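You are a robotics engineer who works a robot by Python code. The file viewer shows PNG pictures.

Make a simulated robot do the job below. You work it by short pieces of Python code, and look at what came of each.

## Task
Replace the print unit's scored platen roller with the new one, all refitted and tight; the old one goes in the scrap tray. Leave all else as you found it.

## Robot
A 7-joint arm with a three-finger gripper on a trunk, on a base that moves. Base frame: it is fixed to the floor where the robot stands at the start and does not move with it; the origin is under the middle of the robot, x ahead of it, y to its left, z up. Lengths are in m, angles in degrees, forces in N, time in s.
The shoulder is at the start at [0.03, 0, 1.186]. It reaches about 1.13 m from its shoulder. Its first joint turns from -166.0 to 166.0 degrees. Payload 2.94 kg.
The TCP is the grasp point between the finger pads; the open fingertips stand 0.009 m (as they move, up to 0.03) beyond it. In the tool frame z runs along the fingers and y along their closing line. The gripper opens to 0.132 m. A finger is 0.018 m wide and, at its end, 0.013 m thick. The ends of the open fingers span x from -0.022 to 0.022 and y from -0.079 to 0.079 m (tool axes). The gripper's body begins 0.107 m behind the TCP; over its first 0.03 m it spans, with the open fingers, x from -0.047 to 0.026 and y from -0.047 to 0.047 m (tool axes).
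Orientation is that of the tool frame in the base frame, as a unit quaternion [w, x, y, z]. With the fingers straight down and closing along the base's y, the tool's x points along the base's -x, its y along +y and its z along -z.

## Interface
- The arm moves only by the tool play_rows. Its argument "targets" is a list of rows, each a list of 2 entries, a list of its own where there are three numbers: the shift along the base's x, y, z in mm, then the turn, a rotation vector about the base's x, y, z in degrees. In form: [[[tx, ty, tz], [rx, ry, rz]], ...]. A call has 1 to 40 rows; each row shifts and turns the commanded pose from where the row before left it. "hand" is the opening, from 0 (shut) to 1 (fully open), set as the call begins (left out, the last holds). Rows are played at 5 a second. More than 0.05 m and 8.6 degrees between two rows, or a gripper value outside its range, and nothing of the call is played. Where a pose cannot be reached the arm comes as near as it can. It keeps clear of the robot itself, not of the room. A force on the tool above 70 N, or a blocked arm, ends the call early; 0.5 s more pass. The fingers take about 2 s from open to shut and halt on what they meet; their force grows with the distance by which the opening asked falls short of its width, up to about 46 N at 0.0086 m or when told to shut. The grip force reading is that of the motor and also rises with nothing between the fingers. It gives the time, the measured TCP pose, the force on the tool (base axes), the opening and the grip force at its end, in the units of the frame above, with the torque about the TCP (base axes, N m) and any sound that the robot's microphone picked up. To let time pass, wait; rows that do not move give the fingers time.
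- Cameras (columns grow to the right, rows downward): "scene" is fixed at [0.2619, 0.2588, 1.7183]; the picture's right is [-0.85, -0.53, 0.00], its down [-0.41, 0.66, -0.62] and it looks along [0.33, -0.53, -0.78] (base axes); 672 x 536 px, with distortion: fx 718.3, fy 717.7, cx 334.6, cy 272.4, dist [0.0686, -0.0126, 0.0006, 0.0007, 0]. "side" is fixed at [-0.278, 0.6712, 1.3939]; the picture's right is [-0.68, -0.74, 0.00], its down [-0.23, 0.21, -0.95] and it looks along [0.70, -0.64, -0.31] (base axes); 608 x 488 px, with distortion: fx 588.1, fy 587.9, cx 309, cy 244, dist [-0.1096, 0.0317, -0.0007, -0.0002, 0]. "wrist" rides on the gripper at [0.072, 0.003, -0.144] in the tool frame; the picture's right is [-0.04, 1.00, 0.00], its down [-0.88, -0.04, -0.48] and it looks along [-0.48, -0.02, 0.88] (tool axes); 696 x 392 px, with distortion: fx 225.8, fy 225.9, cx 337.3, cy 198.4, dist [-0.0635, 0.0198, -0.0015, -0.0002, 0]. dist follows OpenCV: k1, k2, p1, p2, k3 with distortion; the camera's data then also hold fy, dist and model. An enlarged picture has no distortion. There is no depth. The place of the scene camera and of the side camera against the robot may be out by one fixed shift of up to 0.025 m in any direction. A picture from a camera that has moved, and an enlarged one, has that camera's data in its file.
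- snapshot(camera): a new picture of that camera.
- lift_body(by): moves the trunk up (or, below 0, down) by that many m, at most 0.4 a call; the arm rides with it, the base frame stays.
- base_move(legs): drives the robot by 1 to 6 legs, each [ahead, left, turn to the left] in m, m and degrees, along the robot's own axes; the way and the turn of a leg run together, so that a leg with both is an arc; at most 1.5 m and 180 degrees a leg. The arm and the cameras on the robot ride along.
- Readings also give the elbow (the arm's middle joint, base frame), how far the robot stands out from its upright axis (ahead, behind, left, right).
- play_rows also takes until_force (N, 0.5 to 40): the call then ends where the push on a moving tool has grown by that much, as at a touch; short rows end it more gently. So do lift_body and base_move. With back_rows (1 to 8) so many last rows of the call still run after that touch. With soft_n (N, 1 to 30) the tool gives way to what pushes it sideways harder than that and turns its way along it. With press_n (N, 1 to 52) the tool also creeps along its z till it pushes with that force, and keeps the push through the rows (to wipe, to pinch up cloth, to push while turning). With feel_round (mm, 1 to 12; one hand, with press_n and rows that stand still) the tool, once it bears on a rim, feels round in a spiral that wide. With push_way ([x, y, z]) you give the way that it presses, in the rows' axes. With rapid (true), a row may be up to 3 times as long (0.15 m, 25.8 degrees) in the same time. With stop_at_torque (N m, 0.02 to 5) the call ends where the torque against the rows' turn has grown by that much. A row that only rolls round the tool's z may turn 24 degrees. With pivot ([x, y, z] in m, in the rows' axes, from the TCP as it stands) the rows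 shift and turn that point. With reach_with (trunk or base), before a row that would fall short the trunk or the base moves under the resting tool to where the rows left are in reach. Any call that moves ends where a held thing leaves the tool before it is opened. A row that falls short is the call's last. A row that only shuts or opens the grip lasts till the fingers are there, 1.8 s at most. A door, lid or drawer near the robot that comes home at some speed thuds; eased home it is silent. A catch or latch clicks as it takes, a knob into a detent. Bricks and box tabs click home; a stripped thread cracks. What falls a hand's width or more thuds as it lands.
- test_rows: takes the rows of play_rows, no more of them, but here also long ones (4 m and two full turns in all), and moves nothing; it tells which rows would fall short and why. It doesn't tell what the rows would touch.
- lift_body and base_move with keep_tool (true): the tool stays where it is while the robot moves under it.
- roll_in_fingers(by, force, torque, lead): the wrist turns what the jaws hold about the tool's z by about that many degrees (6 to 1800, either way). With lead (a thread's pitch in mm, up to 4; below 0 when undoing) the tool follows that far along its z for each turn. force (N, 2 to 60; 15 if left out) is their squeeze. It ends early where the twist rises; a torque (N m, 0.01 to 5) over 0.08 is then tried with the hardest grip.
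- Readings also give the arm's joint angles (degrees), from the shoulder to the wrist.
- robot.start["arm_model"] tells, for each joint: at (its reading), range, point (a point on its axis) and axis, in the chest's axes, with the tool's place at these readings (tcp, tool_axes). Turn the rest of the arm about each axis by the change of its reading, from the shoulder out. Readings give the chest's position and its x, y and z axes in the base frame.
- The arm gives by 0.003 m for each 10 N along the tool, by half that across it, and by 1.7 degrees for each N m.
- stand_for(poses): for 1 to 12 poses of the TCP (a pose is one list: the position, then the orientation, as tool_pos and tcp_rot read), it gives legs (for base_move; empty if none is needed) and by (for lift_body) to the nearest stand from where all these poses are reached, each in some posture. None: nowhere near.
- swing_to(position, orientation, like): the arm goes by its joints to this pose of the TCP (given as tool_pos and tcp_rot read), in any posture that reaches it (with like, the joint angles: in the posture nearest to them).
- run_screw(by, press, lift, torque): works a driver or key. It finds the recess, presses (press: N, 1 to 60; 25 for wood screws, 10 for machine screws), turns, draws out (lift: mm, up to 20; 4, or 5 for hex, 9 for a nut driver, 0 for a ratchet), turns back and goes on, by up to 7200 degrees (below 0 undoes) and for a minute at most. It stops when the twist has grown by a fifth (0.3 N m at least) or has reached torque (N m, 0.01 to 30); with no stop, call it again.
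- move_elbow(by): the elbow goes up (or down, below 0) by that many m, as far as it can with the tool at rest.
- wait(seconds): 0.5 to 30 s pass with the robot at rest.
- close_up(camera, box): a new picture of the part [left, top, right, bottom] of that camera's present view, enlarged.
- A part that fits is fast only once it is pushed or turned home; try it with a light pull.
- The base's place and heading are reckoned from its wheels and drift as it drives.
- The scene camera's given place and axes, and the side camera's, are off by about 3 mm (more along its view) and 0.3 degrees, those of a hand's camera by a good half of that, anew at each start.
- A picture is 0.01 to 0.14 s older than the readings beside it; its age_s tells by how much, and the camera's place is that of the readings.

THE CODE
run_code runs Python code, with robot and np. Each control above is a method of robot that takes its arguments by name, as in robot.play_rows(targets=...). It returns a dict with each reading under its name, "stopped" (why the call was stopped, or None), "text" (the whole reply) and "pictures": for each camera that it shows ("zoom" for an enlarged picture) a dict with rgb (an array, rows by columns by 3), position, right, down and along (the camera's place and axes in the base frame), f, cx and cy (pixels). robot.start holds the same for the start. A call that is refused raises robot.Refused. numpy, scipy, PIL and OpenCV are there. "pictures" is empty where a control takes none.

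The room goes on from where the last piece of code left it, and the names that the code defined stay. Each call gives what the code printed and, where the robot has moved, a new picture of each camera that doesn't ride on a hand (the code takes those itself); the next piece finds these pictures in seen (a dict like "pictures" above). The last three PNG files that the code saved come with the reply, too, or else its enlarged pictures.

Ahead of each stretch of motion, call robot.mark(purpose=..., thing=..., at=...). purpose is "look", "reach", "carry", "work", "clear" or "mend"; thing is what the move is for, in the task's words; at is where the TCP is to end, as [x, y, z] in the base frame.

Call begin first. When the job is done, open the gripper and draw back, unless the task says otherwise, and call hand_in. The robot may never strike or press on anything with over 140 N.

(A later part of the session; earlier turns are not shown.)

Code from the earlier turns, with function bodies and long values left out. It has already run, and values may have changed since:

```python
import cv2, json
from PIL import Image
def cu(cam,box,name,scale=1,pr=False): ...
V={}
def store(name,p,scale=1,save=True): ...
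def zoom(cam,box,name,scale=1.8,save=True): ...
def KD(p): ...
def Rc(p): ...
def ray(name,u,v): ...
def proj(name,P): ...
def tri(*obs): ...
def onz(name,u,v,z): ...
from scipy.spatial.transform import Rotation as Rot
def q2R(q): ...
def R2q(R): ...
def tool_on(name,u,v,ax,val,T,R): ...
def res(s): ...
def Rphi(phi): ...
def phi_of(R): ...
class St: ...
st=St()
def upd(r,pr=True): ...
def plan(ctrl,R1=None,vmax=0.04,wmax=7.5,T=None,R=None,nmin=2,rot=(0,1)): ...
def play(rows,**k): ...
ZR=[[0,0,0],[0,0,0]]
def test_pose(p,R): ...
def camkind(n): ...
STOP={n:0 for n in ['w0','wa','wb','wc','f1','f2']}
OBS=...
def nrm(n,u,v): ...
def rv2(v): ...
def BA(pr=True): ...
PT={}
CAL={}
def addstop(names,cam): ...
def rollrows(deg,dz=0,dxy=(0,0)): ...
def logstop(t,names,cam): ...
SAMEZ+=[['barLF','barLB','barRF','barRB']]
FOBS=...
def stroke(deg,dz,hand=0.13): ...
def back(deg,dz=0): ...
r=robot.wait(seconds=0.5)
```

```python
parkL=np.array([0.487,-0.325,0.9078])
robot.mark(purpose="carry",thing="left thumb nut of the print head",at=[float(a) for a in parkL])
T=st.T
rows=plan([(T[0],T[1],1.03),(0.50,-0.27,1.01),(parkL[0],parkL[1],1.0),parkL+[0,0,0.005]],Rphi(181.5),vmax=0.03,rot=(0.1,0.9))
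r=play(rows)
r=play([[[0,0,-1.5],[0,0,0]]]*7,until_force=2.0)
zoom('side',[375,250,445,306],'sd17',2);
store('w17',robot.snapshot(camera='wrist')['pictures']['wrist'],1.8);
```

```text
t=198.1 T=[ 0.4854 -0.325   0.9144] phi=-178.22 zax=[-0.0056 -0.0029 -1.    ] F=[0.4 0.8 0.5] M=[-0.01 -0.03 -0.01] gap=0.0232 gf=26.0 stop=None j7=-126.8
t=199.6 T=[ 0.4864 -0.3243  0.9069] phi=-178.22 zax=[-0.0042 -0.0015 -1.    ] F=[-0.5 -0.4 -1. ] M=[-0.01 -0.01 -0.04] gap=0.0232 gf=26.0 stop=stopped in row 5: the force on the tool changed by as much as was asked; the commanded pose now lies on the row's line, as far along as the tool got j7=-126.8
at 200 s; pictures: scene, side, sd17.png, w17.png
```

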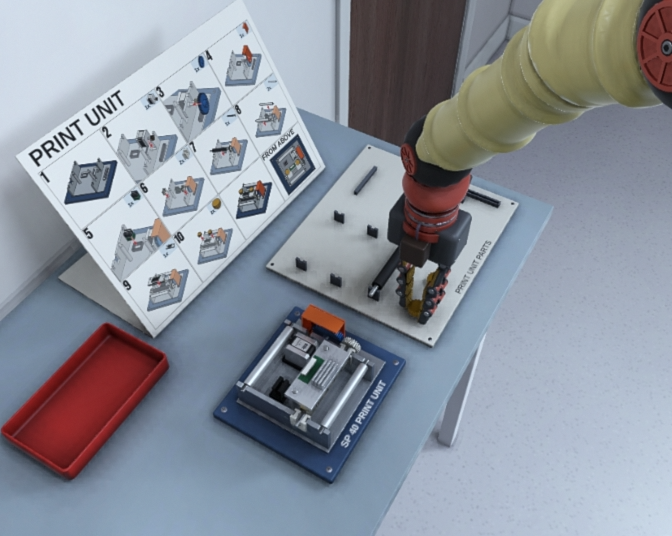

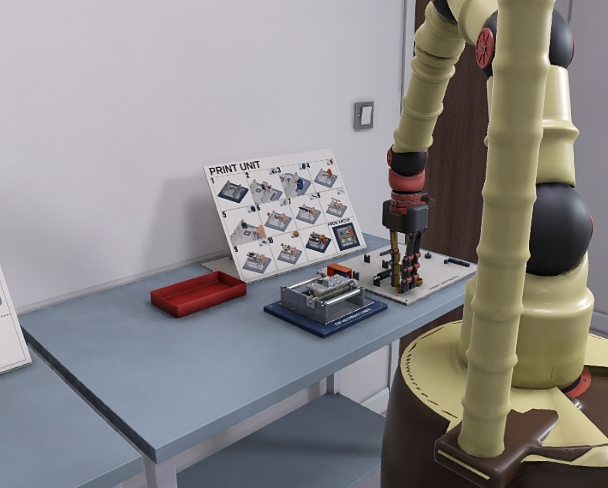

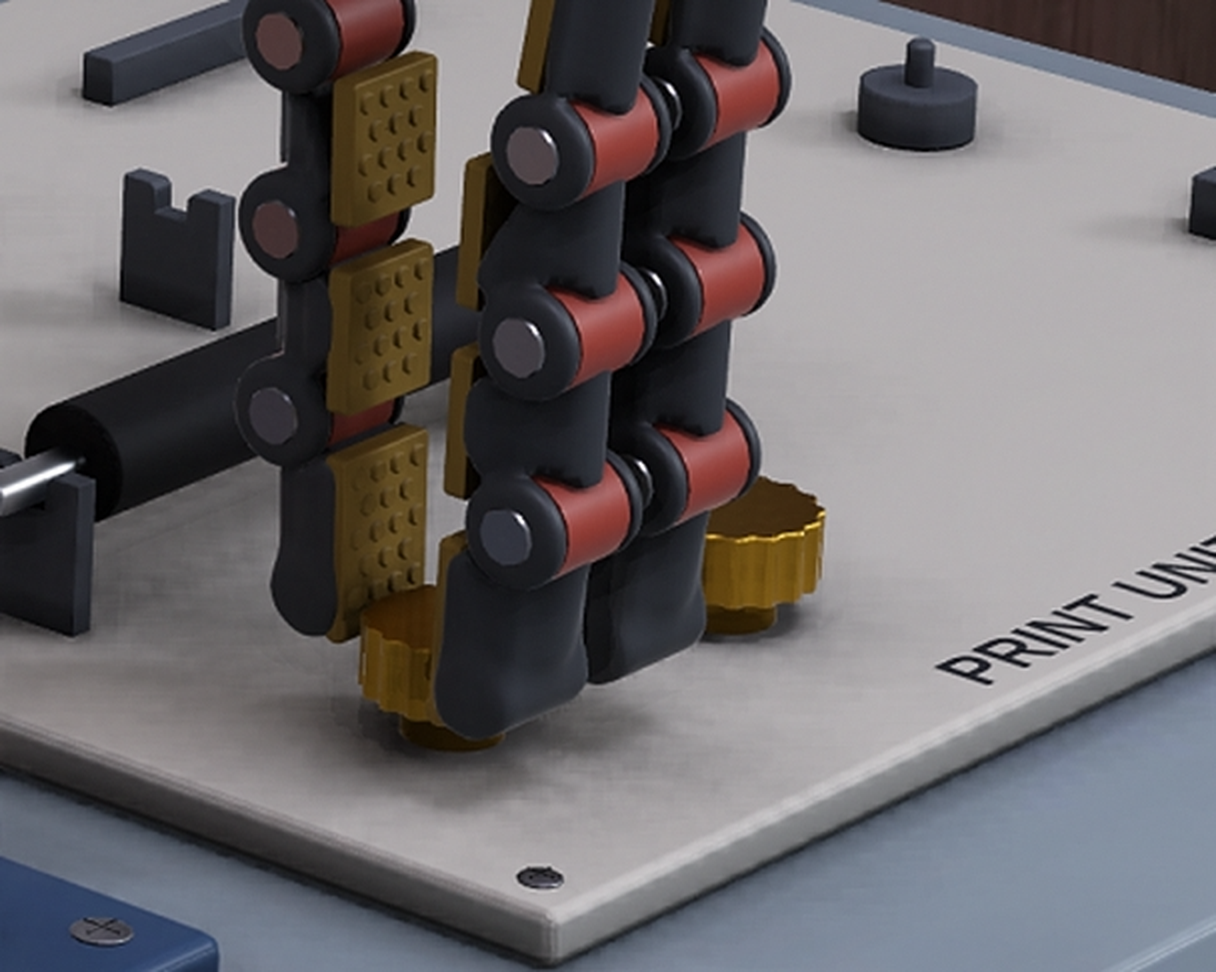

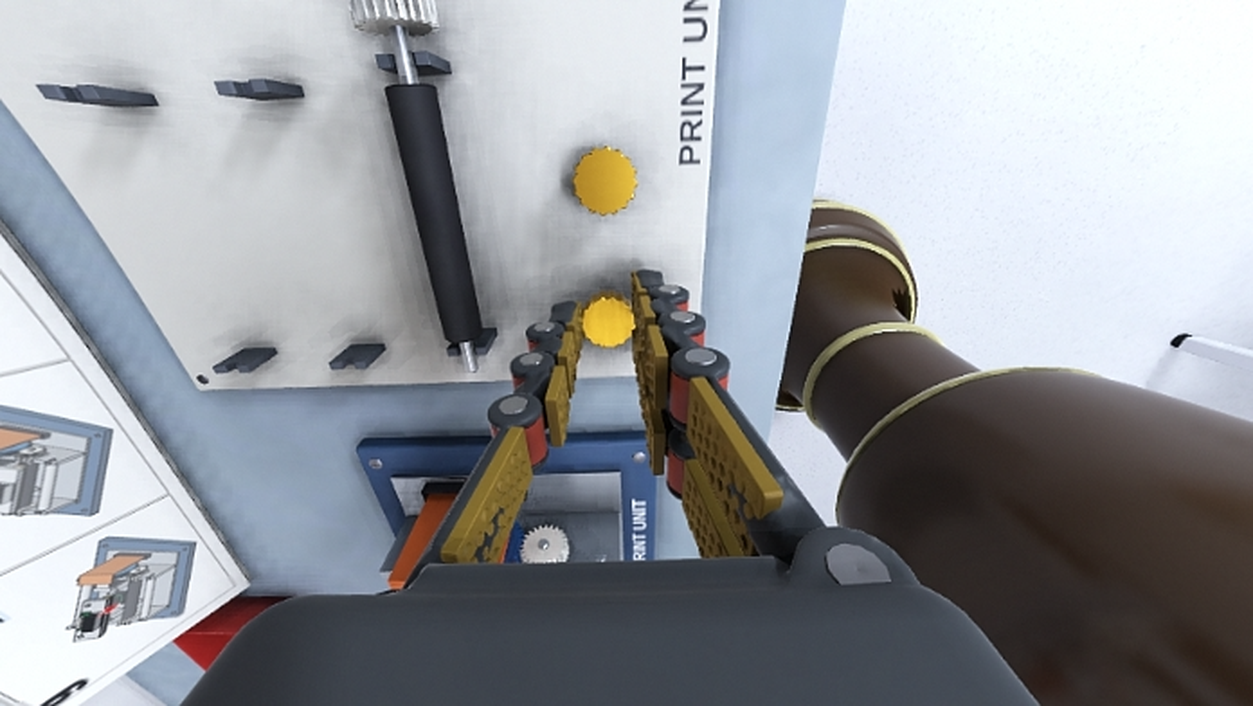

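```python
TparkL=st.T.copy()
zoom('wrist',[250,265,366,320],'w17a'); zoom('wrist',[175,0,291,66],'w17b'); zoom('wrist',[215,160,331,226],'w17c')
zoom('wrist',[290,70,406,136],'w17d',save=False)
k17=addstop(['w17','w17a','w17b','w17c','w17d','sd17'],'w17')
```

```text
at 200 s; pictures: w17a.png, w17b.png, w17c.png
```

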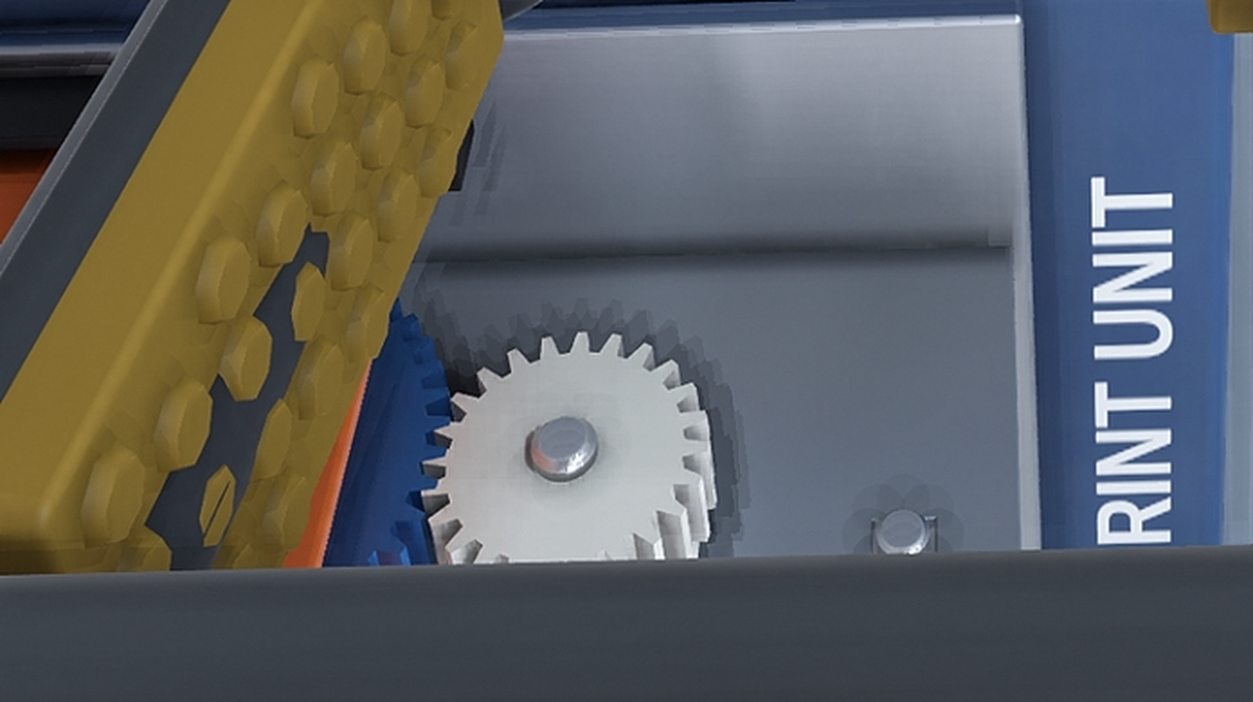

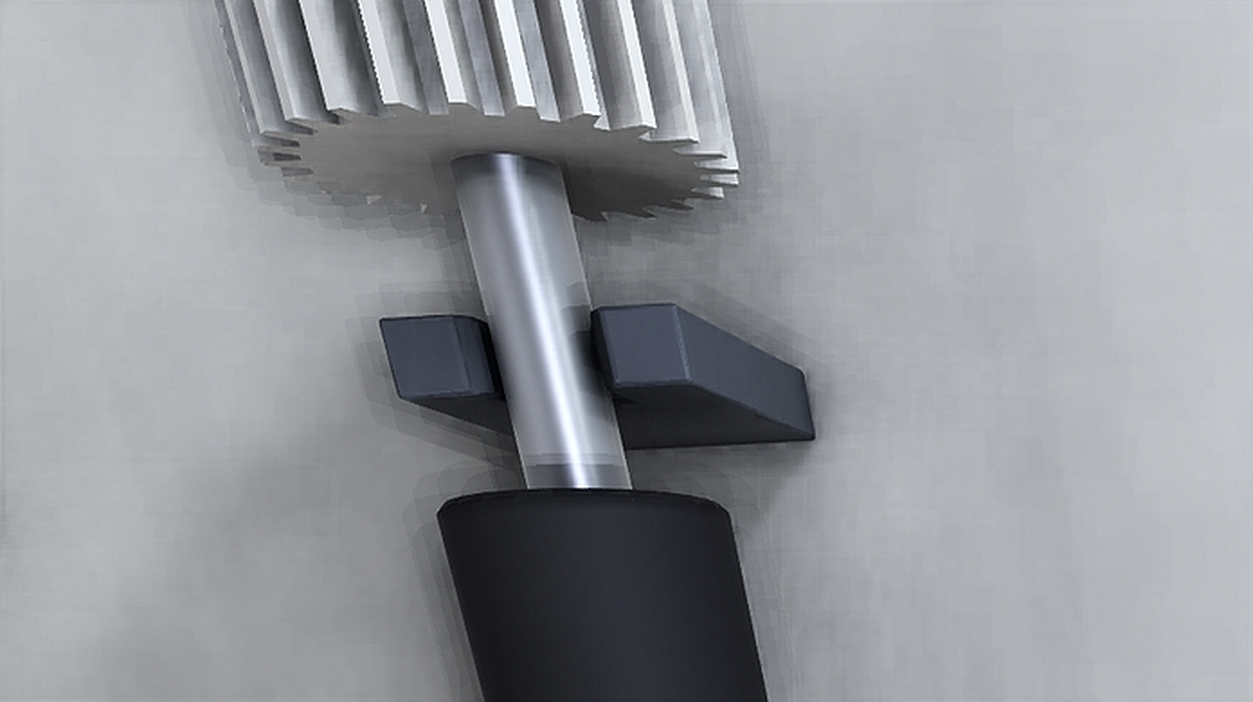

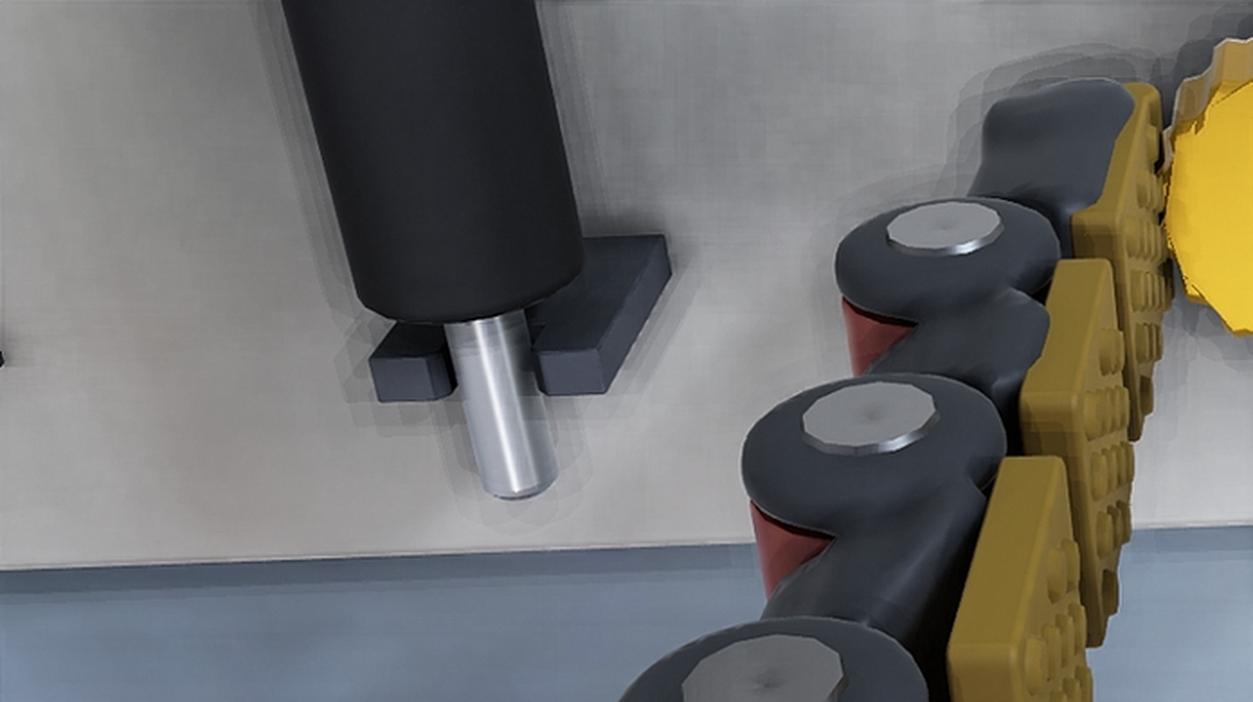

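```python
zoom('scene',[262,335,374,425],'sc17'); zoom('side',[295,255,365,311],'sd17b',2); Image.fromarray(V['w17d']['rgb']).resize((1253,702)).save('w17d.png')
```

```text
at 200 s; pictures: sc17.png, sd17b.png, w17d.png
```

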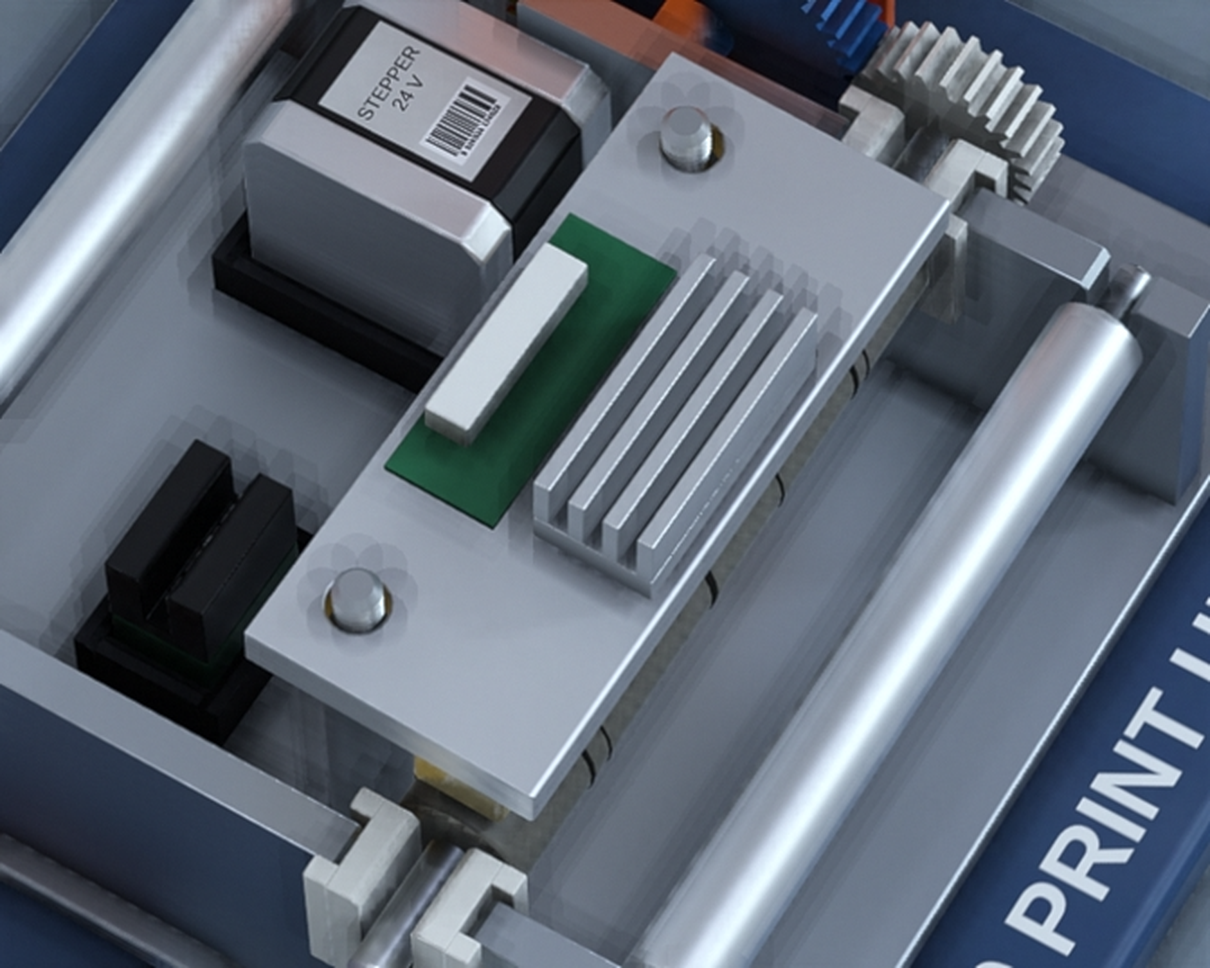

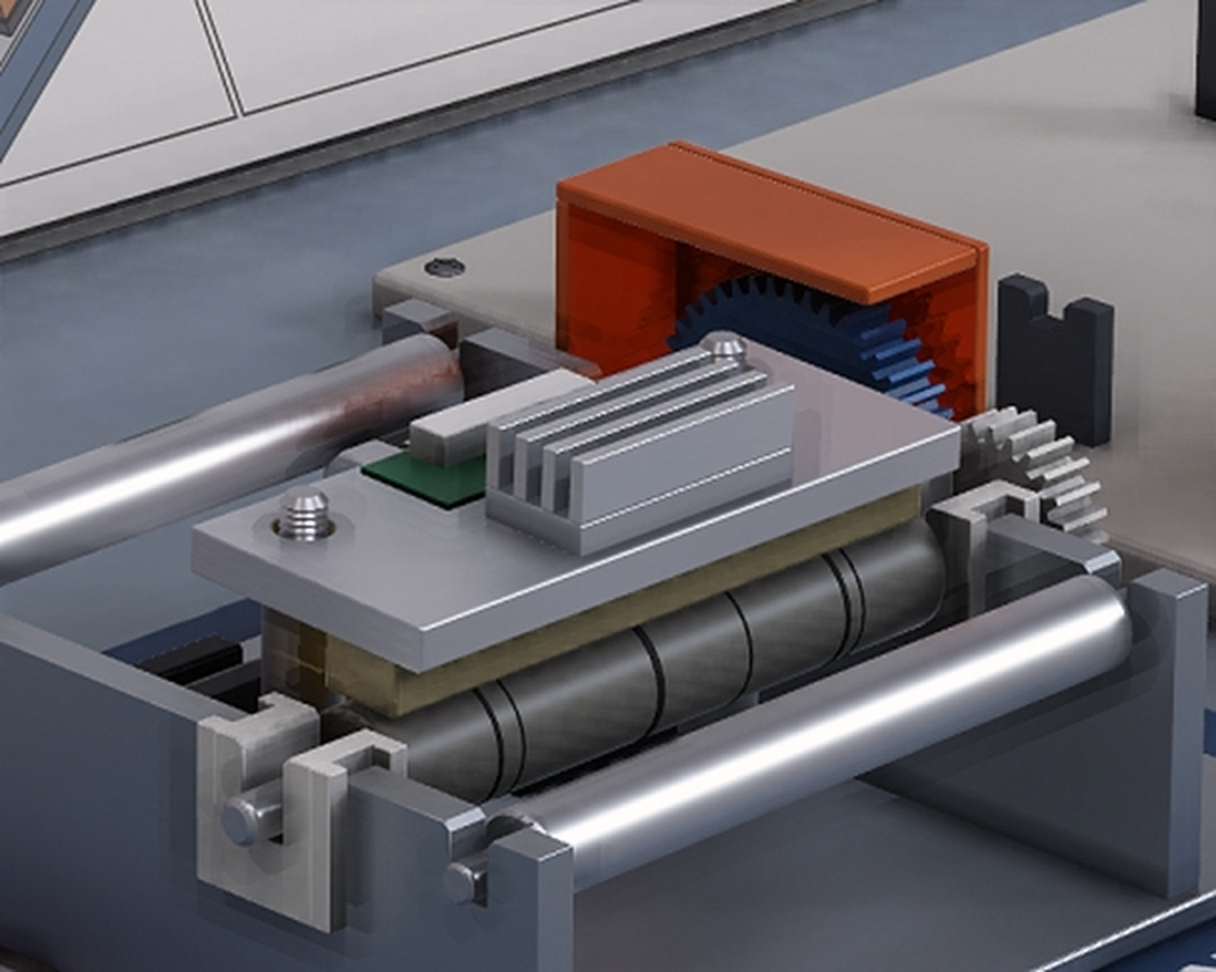

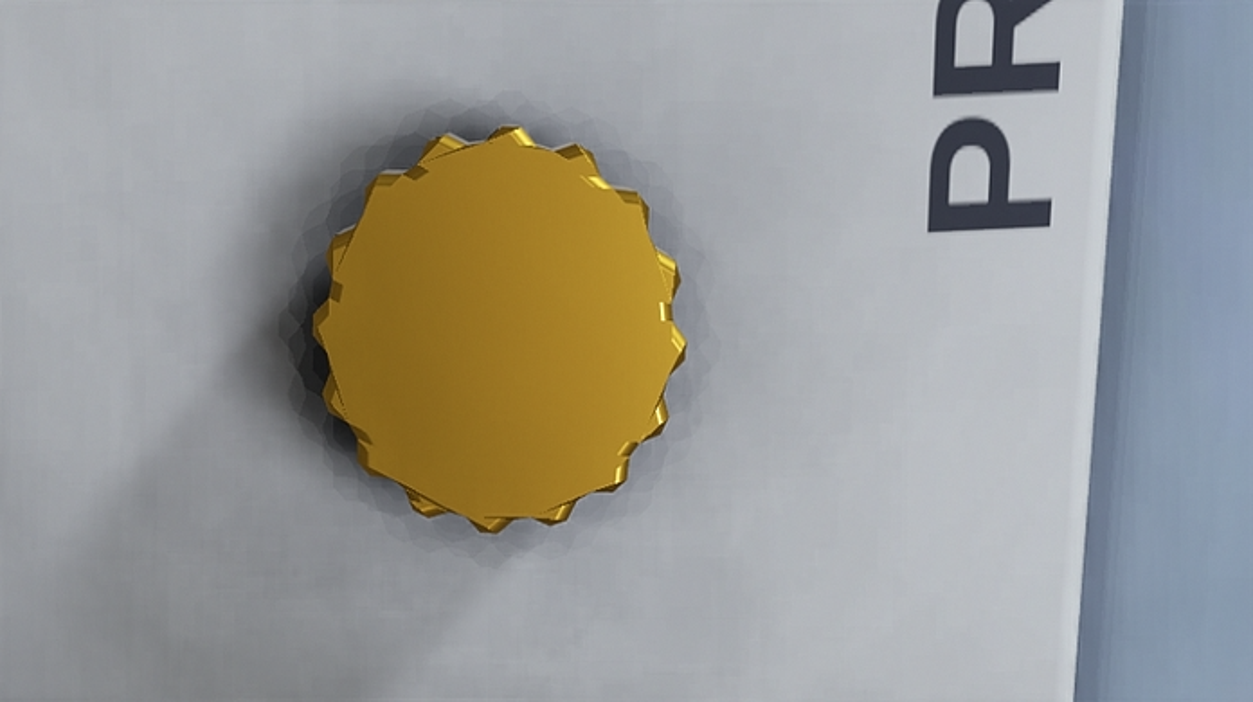

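```python
def cpose(n):
    k=camkind(n)
    if k!='wrist': return CAL['c'][k]
    T,R,_=CAL['tp'][STOP[n]]; return T+R@CAL['ct'],R@CAL['cr']
def cray(n,u,v):
    o,Rm=cpose(n); m=nrm(n,u,v); d=Rm@np.array([m[0],m[1],1]); return o,d/np.linalg.norm(d)
def ctri(*obs):
    A=np.zeros((3,3));b=np.zeros(3);rs=[cray(*o) for o in obs]
    for o,d in rs: M=np.eye(3)-np.outer(d,d);A+=M;b+=M@o
    P=np.linalg.solve(A,b); return P,np.round([np.linalg.norm(np.cross(P-o,d))*1000 for o,d in rs],2)
def cz(n,u,v,z):
    o,d=cray(n,u,v); return o+d*(z-o[2])/d[2]
def cproj(n,P):
    o,Rm=cpose(n); p=V[n]; K,D=KD(p); c=(np.atleast_2d(P)-o)@Rm
    uv=cv2.projectPoints(c.astype(float),np.zeros(3),np.zeros(3),K,D)[0][:,0]; uv=(uv+.5)*[p['sx'],p['sy']]-.5
    return uv if len(uv)>1 else uv[0]
OBS['crRft']=[('pb',859,281),('w8b',644,322),('w17b',676,304)]
OBS['crRfb']=[('pb',836,396),('w8b',716,243),('sd8',395,343),('w17b',815,438)]
OBS['crLfb']=[('pb',468,931),('w8d',340,378),('p_sd',265,545),('w17c',672,273),('sd17',77,636)]
OBS['crRbt']=[('pb',735,251),('w8b',524,408),('w17b',398,398)]
OBS['crLbt']=[('pb',358,783),('w8d',216,559),('w17c',379,402)]
OBS['crLft']=[('pb',475,838),('w8d',333,501),('w17c',604,394)]
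OBS['parkR']=[('sc9',521,547),('w17d',499,330)]
OBS['studL']=[('sc17',356,584),('sd17b',304,495)]
OBS['studR']=[('sc17',686,121),('sd17b',724,336)]
OBS['chasFR']=[('w17a',1020,17),('wb',805,335),('p_sd',226,662)]
BA()
for n,o in {'FL':[('sc17',532,799),('sd17b',419,631)],'FR':[('sc17',950,202),('sd17b',960,429)],'BL':[('sc17',245,634),('sd17b',191,531)]}.items(): print(n,*ctri(*o))
print('BR',cz('sc17',671,52,0.9303))
for k in ['studL','studR','parkR','crRft','crRbt','crLft','crLbt','crRfb','crLfb','nutL','nutR','headFL','headFR','headBL']: print(k,PT[k])
```

```text
cost 126.41540504809636 shift [ 0.0023 -0.0097 -0.0076] wrist [ 0.0734  0.0039 -0.1424] [ 0.092  -0.1062 -0.0274] inset,gap [0.     0.0002]
stop 0 [ 0.1786 -0.466   1.046 ] [ 0.4185 -0.155  -0.3465] [-0.0116  0.0031 -0.0417] tip 0.00857922227332317
stop 1 [ 0.5388 -0.1737  1.0055] [ 0.5751 -1.1066  0.2642] [-0.0716  0.0818  0.1712] tip 0.030226620030339085
stop 2 [ 0.5394 -0.1684  0.9733] [-0.3531  0.8084  0.4212] [-0.043   0.0202  0.0401] tip 0.030399167346573247
stop 3 [ 0.5392 -0.1699  0.9757] [-0.108   0.3238  0.0361] [-0.0614 -0.0415  0.0795] tip 0.027189188388567327
stop 4 [ 0.4868 -0.3837  0.9065] [1.0629 0.5462 0.2561] [0.0185 0.0896 0.0625] tip 0.029
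stop 5 [ 0.539  -0.1692  0.9738] [-0.1382 -0.2658 -1.0228] [-0.0992 -0.0733  0.0387] tip 0.029512954117603372
stop 6 [ 0.5406 -0.1699  0.9776] [-0.9719  0.0745 -0.0081] [0.0442 0.1545 0.0228] tip 0.029
stop 7 [ 0.5396 -0.0961  0.9881] [-0.1586 -0.11   -0.3025] [ 0.0513 -0.1466  0.0311] tip 0.03020575828886825
stop 8 [ 0.5387 -0.1001  0.9747] [0.6855 0.6291 1.1981] [ 0.0004 -0.045   0.0542] tip 0.029905644928018196
stop 9 [ 0.4864 -0.3239  0.9073] [-0.0221  0.3727  0.4469] [-0.0226  0.0817 -0.0319] tip 0.029
big [('nutL', 'w1b', array([-3.1,  4.9])), ('crRft', 'pb', array([ 3.7, -2.8])), ('crRft', 'w8b', array([-16.5, -15. ])), ('crRft', 'w17b', array([-0. ,  8.6])), ('crRbt', 'w8b', array([3.7, 1.4]))]
fing [ 0.7 -0.3  0.3  1.2  1.8 -2.5  2.1 -2.1  1.4  1.9  0.6  0.   0.9 -1.3  0.1  1.5  2.4 -3.7  0.2 -1.2 -3.1 -1.6 -1.4  0.5 -0.2  0.4 -0.7  0.3  0.5
  1.6 -0.8 -2.8 -2.4 -0.  -0.3 -1.6  2.4 -1.7  1.4 -4.7  0.4  1.4  0.2  1.   0.1  2.1 -0.5  1.2  0.1  1.3 -3.4 -2.7 -1.7 -0.4 -0.2  0.7 -2.3 -0.6
 -1.  -0.   5.9 -2.5  3.3 -8.3  3.5 -0.7  3.7  0.8  2.9 -3.4 -1.2 -2.9 -0.6  2.2 -4.9 -3.3 -2.   1.1 -4.  -0.1 -0.3 -1.8  2.   0.3 -2.9 -0.7  1.4
  1.3 -0.9  1.4 -1.7 -1.5  0.8  1.3]
FL [ 0.5086 -0.088   0.9296] [0.1 0.1]
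FR [ 0.51   -0.1799  0.9293] [0.02 0.02]
BL [ 0.5472 -0.0875  0.9306] [0.11 0.11]
BR [ 0.5489 -0.1796  0.9303]
studL [ 0.5386 -0.0977  0.9349]
studR [ 0.5402 -0.1695  0.9356]
parkR [ 0.4864 -0.3833  0.8818]
crRft [ 0.5435 -0.4244  0.8903]
crRbt [ 0.5621 -0.421   0.888 ]
crLft [ 0.5414 -0.3116  0.8879]
crLbt [ 0.559  -0.3111  0.8879]
crRfb [ 0.544  -0.4216  0.8668]
crLfb [ 0.541  -0.312   0.8666]
nutL [ 0.5383 -0.0974  0.9466]
nutR [ 0.5405 -0.1693  0.9466]
headFL [ 0.5084 -0.0884  0.9302]
headFR [ 0.5112 -0.1802  0.93  ]
headBL [ 0.547  -0.0875  0.9299]
at 200 s; pictures: none, as the robot has not moved
```

```python
OBS['crRft']=[('pb',859,281),('w17b',676,304)]
robot.mark(purpose="clear",thing="left thumb nut of the print head",at=[float(st.T[0]),float(st.T[1]),0.93])
r=play([ZR],hand=0.38)
headC=np.array([0.5287,-0.1338,0.9531])
hov=headC+[-0.0005,-0.0015,0.017]
robot.mark(purpose="reach",thing="print head",at=[float(a) for a in headC])
T=st.T
rows=plan([(T[0],T[1],1.02),(0.5,-0.25,1.02),(hov[0],hov[1],1.03),hov],Rphi(181.2),vmax=0.03)
r=play(rows)
zoom('wrist',[255,90,415,235],'w18a'); zoom('side',[285,245,365,309],'sd18',2); zoom('scene',[262,320,374,410],'sc18');
```

```text
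t=200.7 T=[ 0.4866 -0.3246  0.907 ] phi=-178.22 zax=[-0.007  -0.0015 -1.    ] F=[-0.5  0.1  0.7] M=[0.01 0.01 0.01] gap=0.0507 gf=0.0 stop=None j7=-126.9
t=204.1 T=[ 0.5297 -0.135   0.9715] phi=-179.03 zax=[ 0.0099 -0.0013 -0.9999] F=[ 0.1  0.1 -1.1] M=[0.02 0.02 0.01] gap=0.0507 gf=0.0 stop=None j7=-106.6
at 204 s; pictures: scene, side, w18a.png, sd18.png, sc18.png
```

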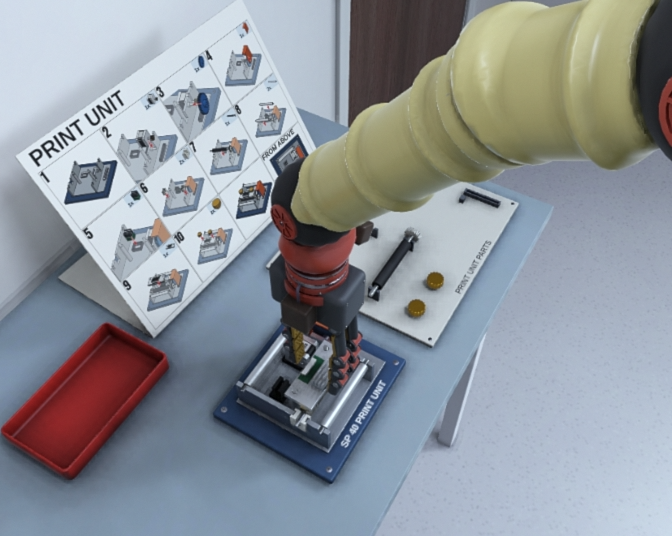

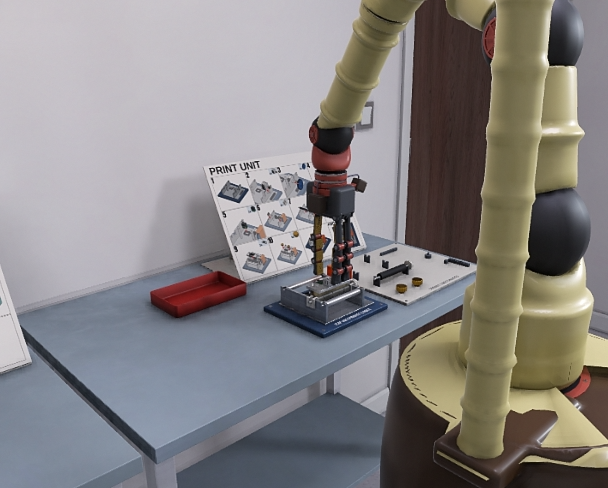

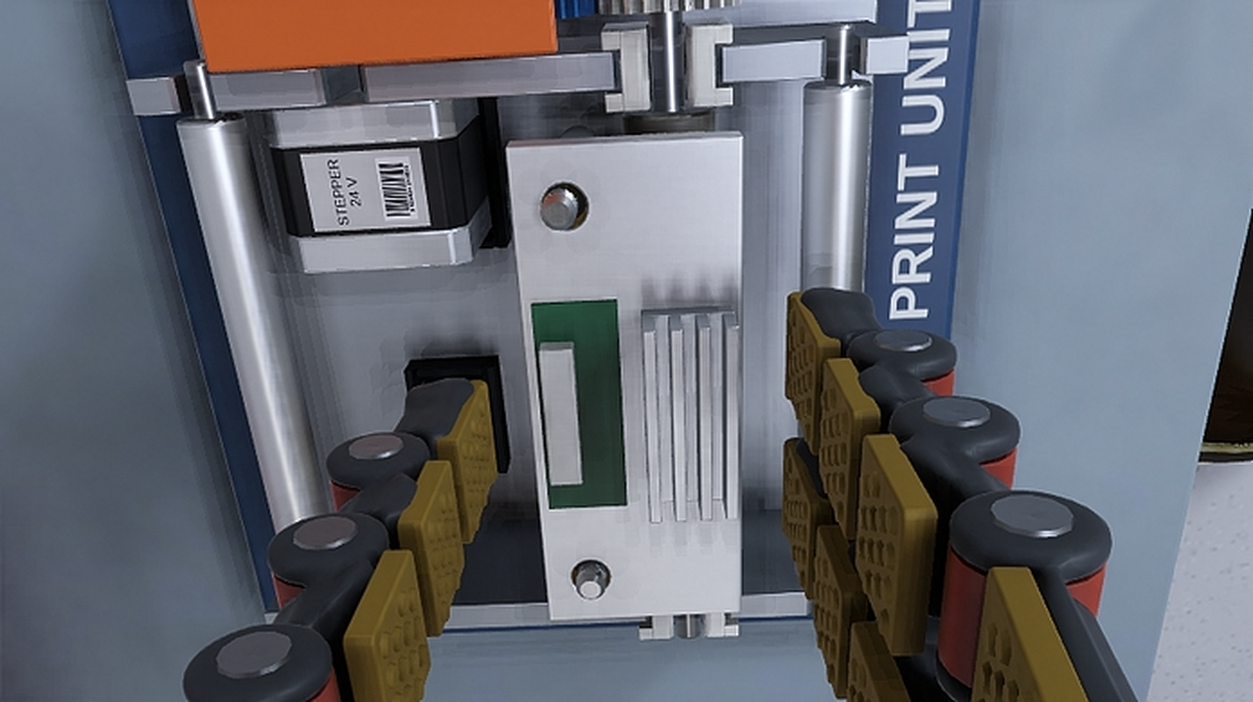

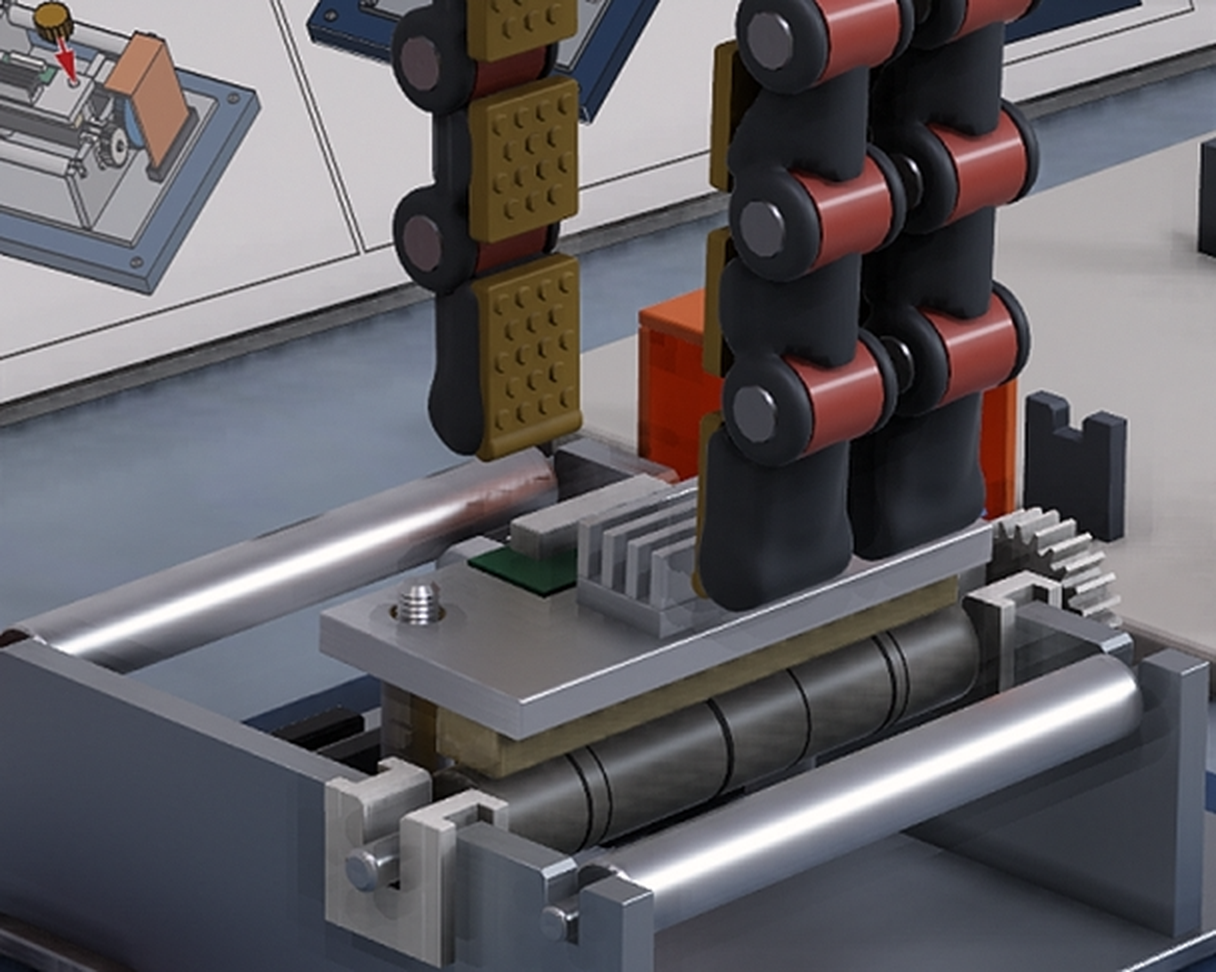

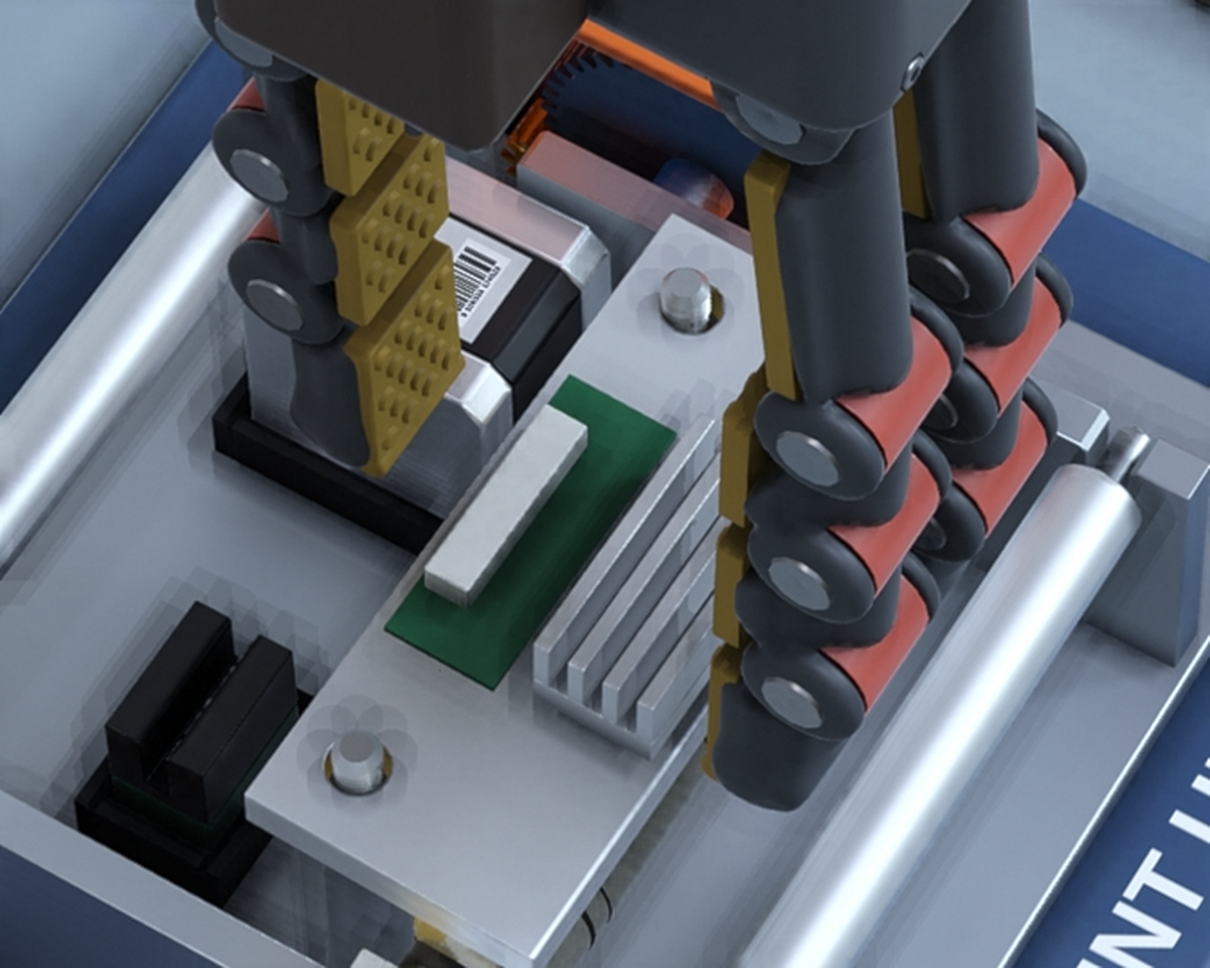

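```python
k18=addstop(['w18a','sd18','sc18'],'w18a')
OBS['studL']+=[('w18a',591,589)]; OBS['studR']+=[('w18a',559,208)]
OBS['h2FL']=[('sc17',532,799),('sd17b',419,631),('w18a',738,612)]
OBS['h2FR']=[('sc17',950,202),('sd17b',960,429),('w18a',742,136)]
OBS['h2BL']=[('sc17',245,634),('sd17b',191,531),('w18a',550,619)]
OBS['h2BR']=[('sc17',671,52),('w18a',506,146)]
OBS['mot1']+=[('w18a',417,148)]; OBS['mot2']+=[('w18a',299,153)]; OBS['mot3']+=[('w18a',429,226)]
OBS['wallFRo']=[('sd17b',1207,583),('w18a',911,35)]
OBS['cover']+=[('w18a',556,51)]
FOBS+=[('sd18',485,462,-.009,-1),('sd18',583,428,.009,-1),('sc18',380,479,-.009,-1),('sc18',466,361,.009,-1),('w18a',487,382,.009,-1),('w18a',787,295,.022,1)]
SAMEZ+=[['studL','studR']]
BA()
T,R,tz=CAL['tp'][k18]
H=np.array([PT[k] for k in('h2FL','h2FR','h2BR','h2BL')]); print(H,H.mean(0)); print('in tool',(H-T)@R*1000,phi_of(R),R[:,2])
print(PT['studL'],PT['studR'])
```

```text
cost 109.25876617069135 shift [ 0.0025 -0.0099 -0.0074] wrist [ 0.0733  0.0038 -0.1424] [ 0.0816 -0.0969 -0.0287] inset,gap [0.     0.0002]
stop 0 [ 0.1787 -0.466   1.046 ] [ 0.4604 -0.1694 -0.3457] [-0.0112 -0.0024 -0.0522] tip 0.00853338642934848
stop 1 [ 0.5389 -0.1737  1.0055] [ 0.6754 -1.1437  0.3041] [-0.0675  0.074   0.1708] tip 0.03018218150199665
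stop 2 [ 0.5396 -0.1684  0.9733] [-0.2452  0.7762  0.445 ] [-0.044   0.0131  0.0432] tip 0.03035265589518301
stop 3 [ 0.5393 -0.1699  0.9758] [-0.001   0.2873  0.0543] [-0.0611 -0.0538  0.0843] tip 0.02714002781197876
stop 4 [ 0.4869 -0.3835  0.9063] [1.2069 0.6529 0.1291] [-0.0084  0.0803  0.0393] tip 0.029
stop 5 [ 0.5391 -0.1692  0.9738] [-0.0425 -0.3119 -0.9875] [-0.0991 -0.0815  0.0337] tip 0.029483320359037772
stop 6 [ 0.5407 -0.1699  0.9776] [-0.8602  0.0602 -0.0217] [0.0432 0.1501 0.0217] tip 0.029
stop 7 [ 0.5398 -0.0962  0.9881] [-0.0496 -0.158  -0.2624] [ 0.05   -0.1555  0.0288] tip 0.030165535586434058
stop 8 [ 0.5388 -0.1001  0.9747] [0.7924 0.5839 1.2402] [-0.0025 -0.052   0.0531] tip 0.02986538845062615
stop 9 [ 0.4864 -0.3242  0.9076] [-0.0117  0.1155  0.7301] [-0.0119  0.0799 -0.0246] tip 0.029
stop 10 [ 0.5281 -0.1346  0.971 ] [-1.6154  0.4262 -0.4981] [0.0549 0.1875 0.1052] tip 0.029797591552471747
big [('nutL', 'w1b', array([-3.1,  5. ]))]
fing [ 0.7 -0.2  0.1  1.1  1.9 -2.5  2.  -2.2  1.4  2.   0.4 -0.1  1.  -1.4 -0.   1.3  2.3 -3.6 -0.  -1.3 -3.1 -1.7 -1.5  0.7 -0.3  0.2 -0.8  0.4  0.5
  1.5 -0.8 -2.7 -2.5 -0.1 -0.4 -1.4  2.1 -1.7  1.3 -4.8  0.5  1.6  0.4  1.   0.   2.2 -0.4  1.1 -0.1  1.2 -3.4 -2.8 -1.8 -0.2 -0.4  0.7 -2.2 -0.5
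 -1.1 -0.1  5.7 -2.8  3.1 -8.2  3.5 -0.8  3.6  0.9  2.9 -3.4 -1.3 -3.  -0.7  2.1 -4.9 -3.3 -2.2  1.1 -4.2 -0.3 -0.4 -1.9  1.9  0.5 -2.9 -0.7  1.2
  1.3 -1.1  1.3 -1.7 -1.6  0.8  1.4  4.6 -1.6 -1.5 -0.2  0.2 -0.5 -1.9  3.8 -1.7 -0.7  1.3 -1.3]
[[ 0.5088 -0.088   0.9296]
 [ 0.5101 -0.18    0.9293]
 [ 0.5488 -0.1794  0.9307]
 [ 0.5474 -0.0876  0.9307]] [ 0.5288 -0.1338  0.9301]
in tool [[-46.9306  18.6516  41.2554]
 [ 45.0255  19.066   41.5505]
 [ 45.2276 -19.6035  40.4943]
 [-46.6355 -19.8785  40.4604]] -178.9223563090103 [ 0.0066 -0.0004 -1.    ]
[ 0.5385 -0.0975  0.9352] [ 0.5405 -0.1699  0.9353]
at 204 s; pictures: none, as the robot has not moved
```

```python
Rt=Rot.from_rotvec([0,0.38,0],degrees=True).as_matrix()@st.R
r=play(plan([st.T+[0.0006,0.0008,-0.008],st.T+[0.0006,0.0008,-0.0178]],Rt,vmax=0.007))
r=play([ZR,ZR,ZR,ZR,ZR,ZR],hand=0.23); print(r.get('mean force'))
zoom('wrist',[255,100,415,245],'w19a'); zoom('side',[285,245,365,309],'sd19',2);
```

```text
t=205.3 T=[ 0.5288 -0.1348  0.9534] phi=-179.03 zax=[-0.0043  0.0014 -1.    ] F=[-0.6  0.7  0.1] M=[-0.01  0.01  0.02] gap=0.0507 gf=0.1 stop=None j7=-106.5
t=207.5 T=[ 0.5286 -0.1353  0.9533] phi=-178.87 zax=[-0.0043  0.0014 -1.    ] F=[ 1.9 -1.   1.2] M=[ 0.03 -0.04 -0.04] gap=0.039 gf=44.1 stop=None j7=-106.6
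[0.4, -0.35, 0.62]
at 208 s; pictures: scene, side, w19a.png, sd19.png
```

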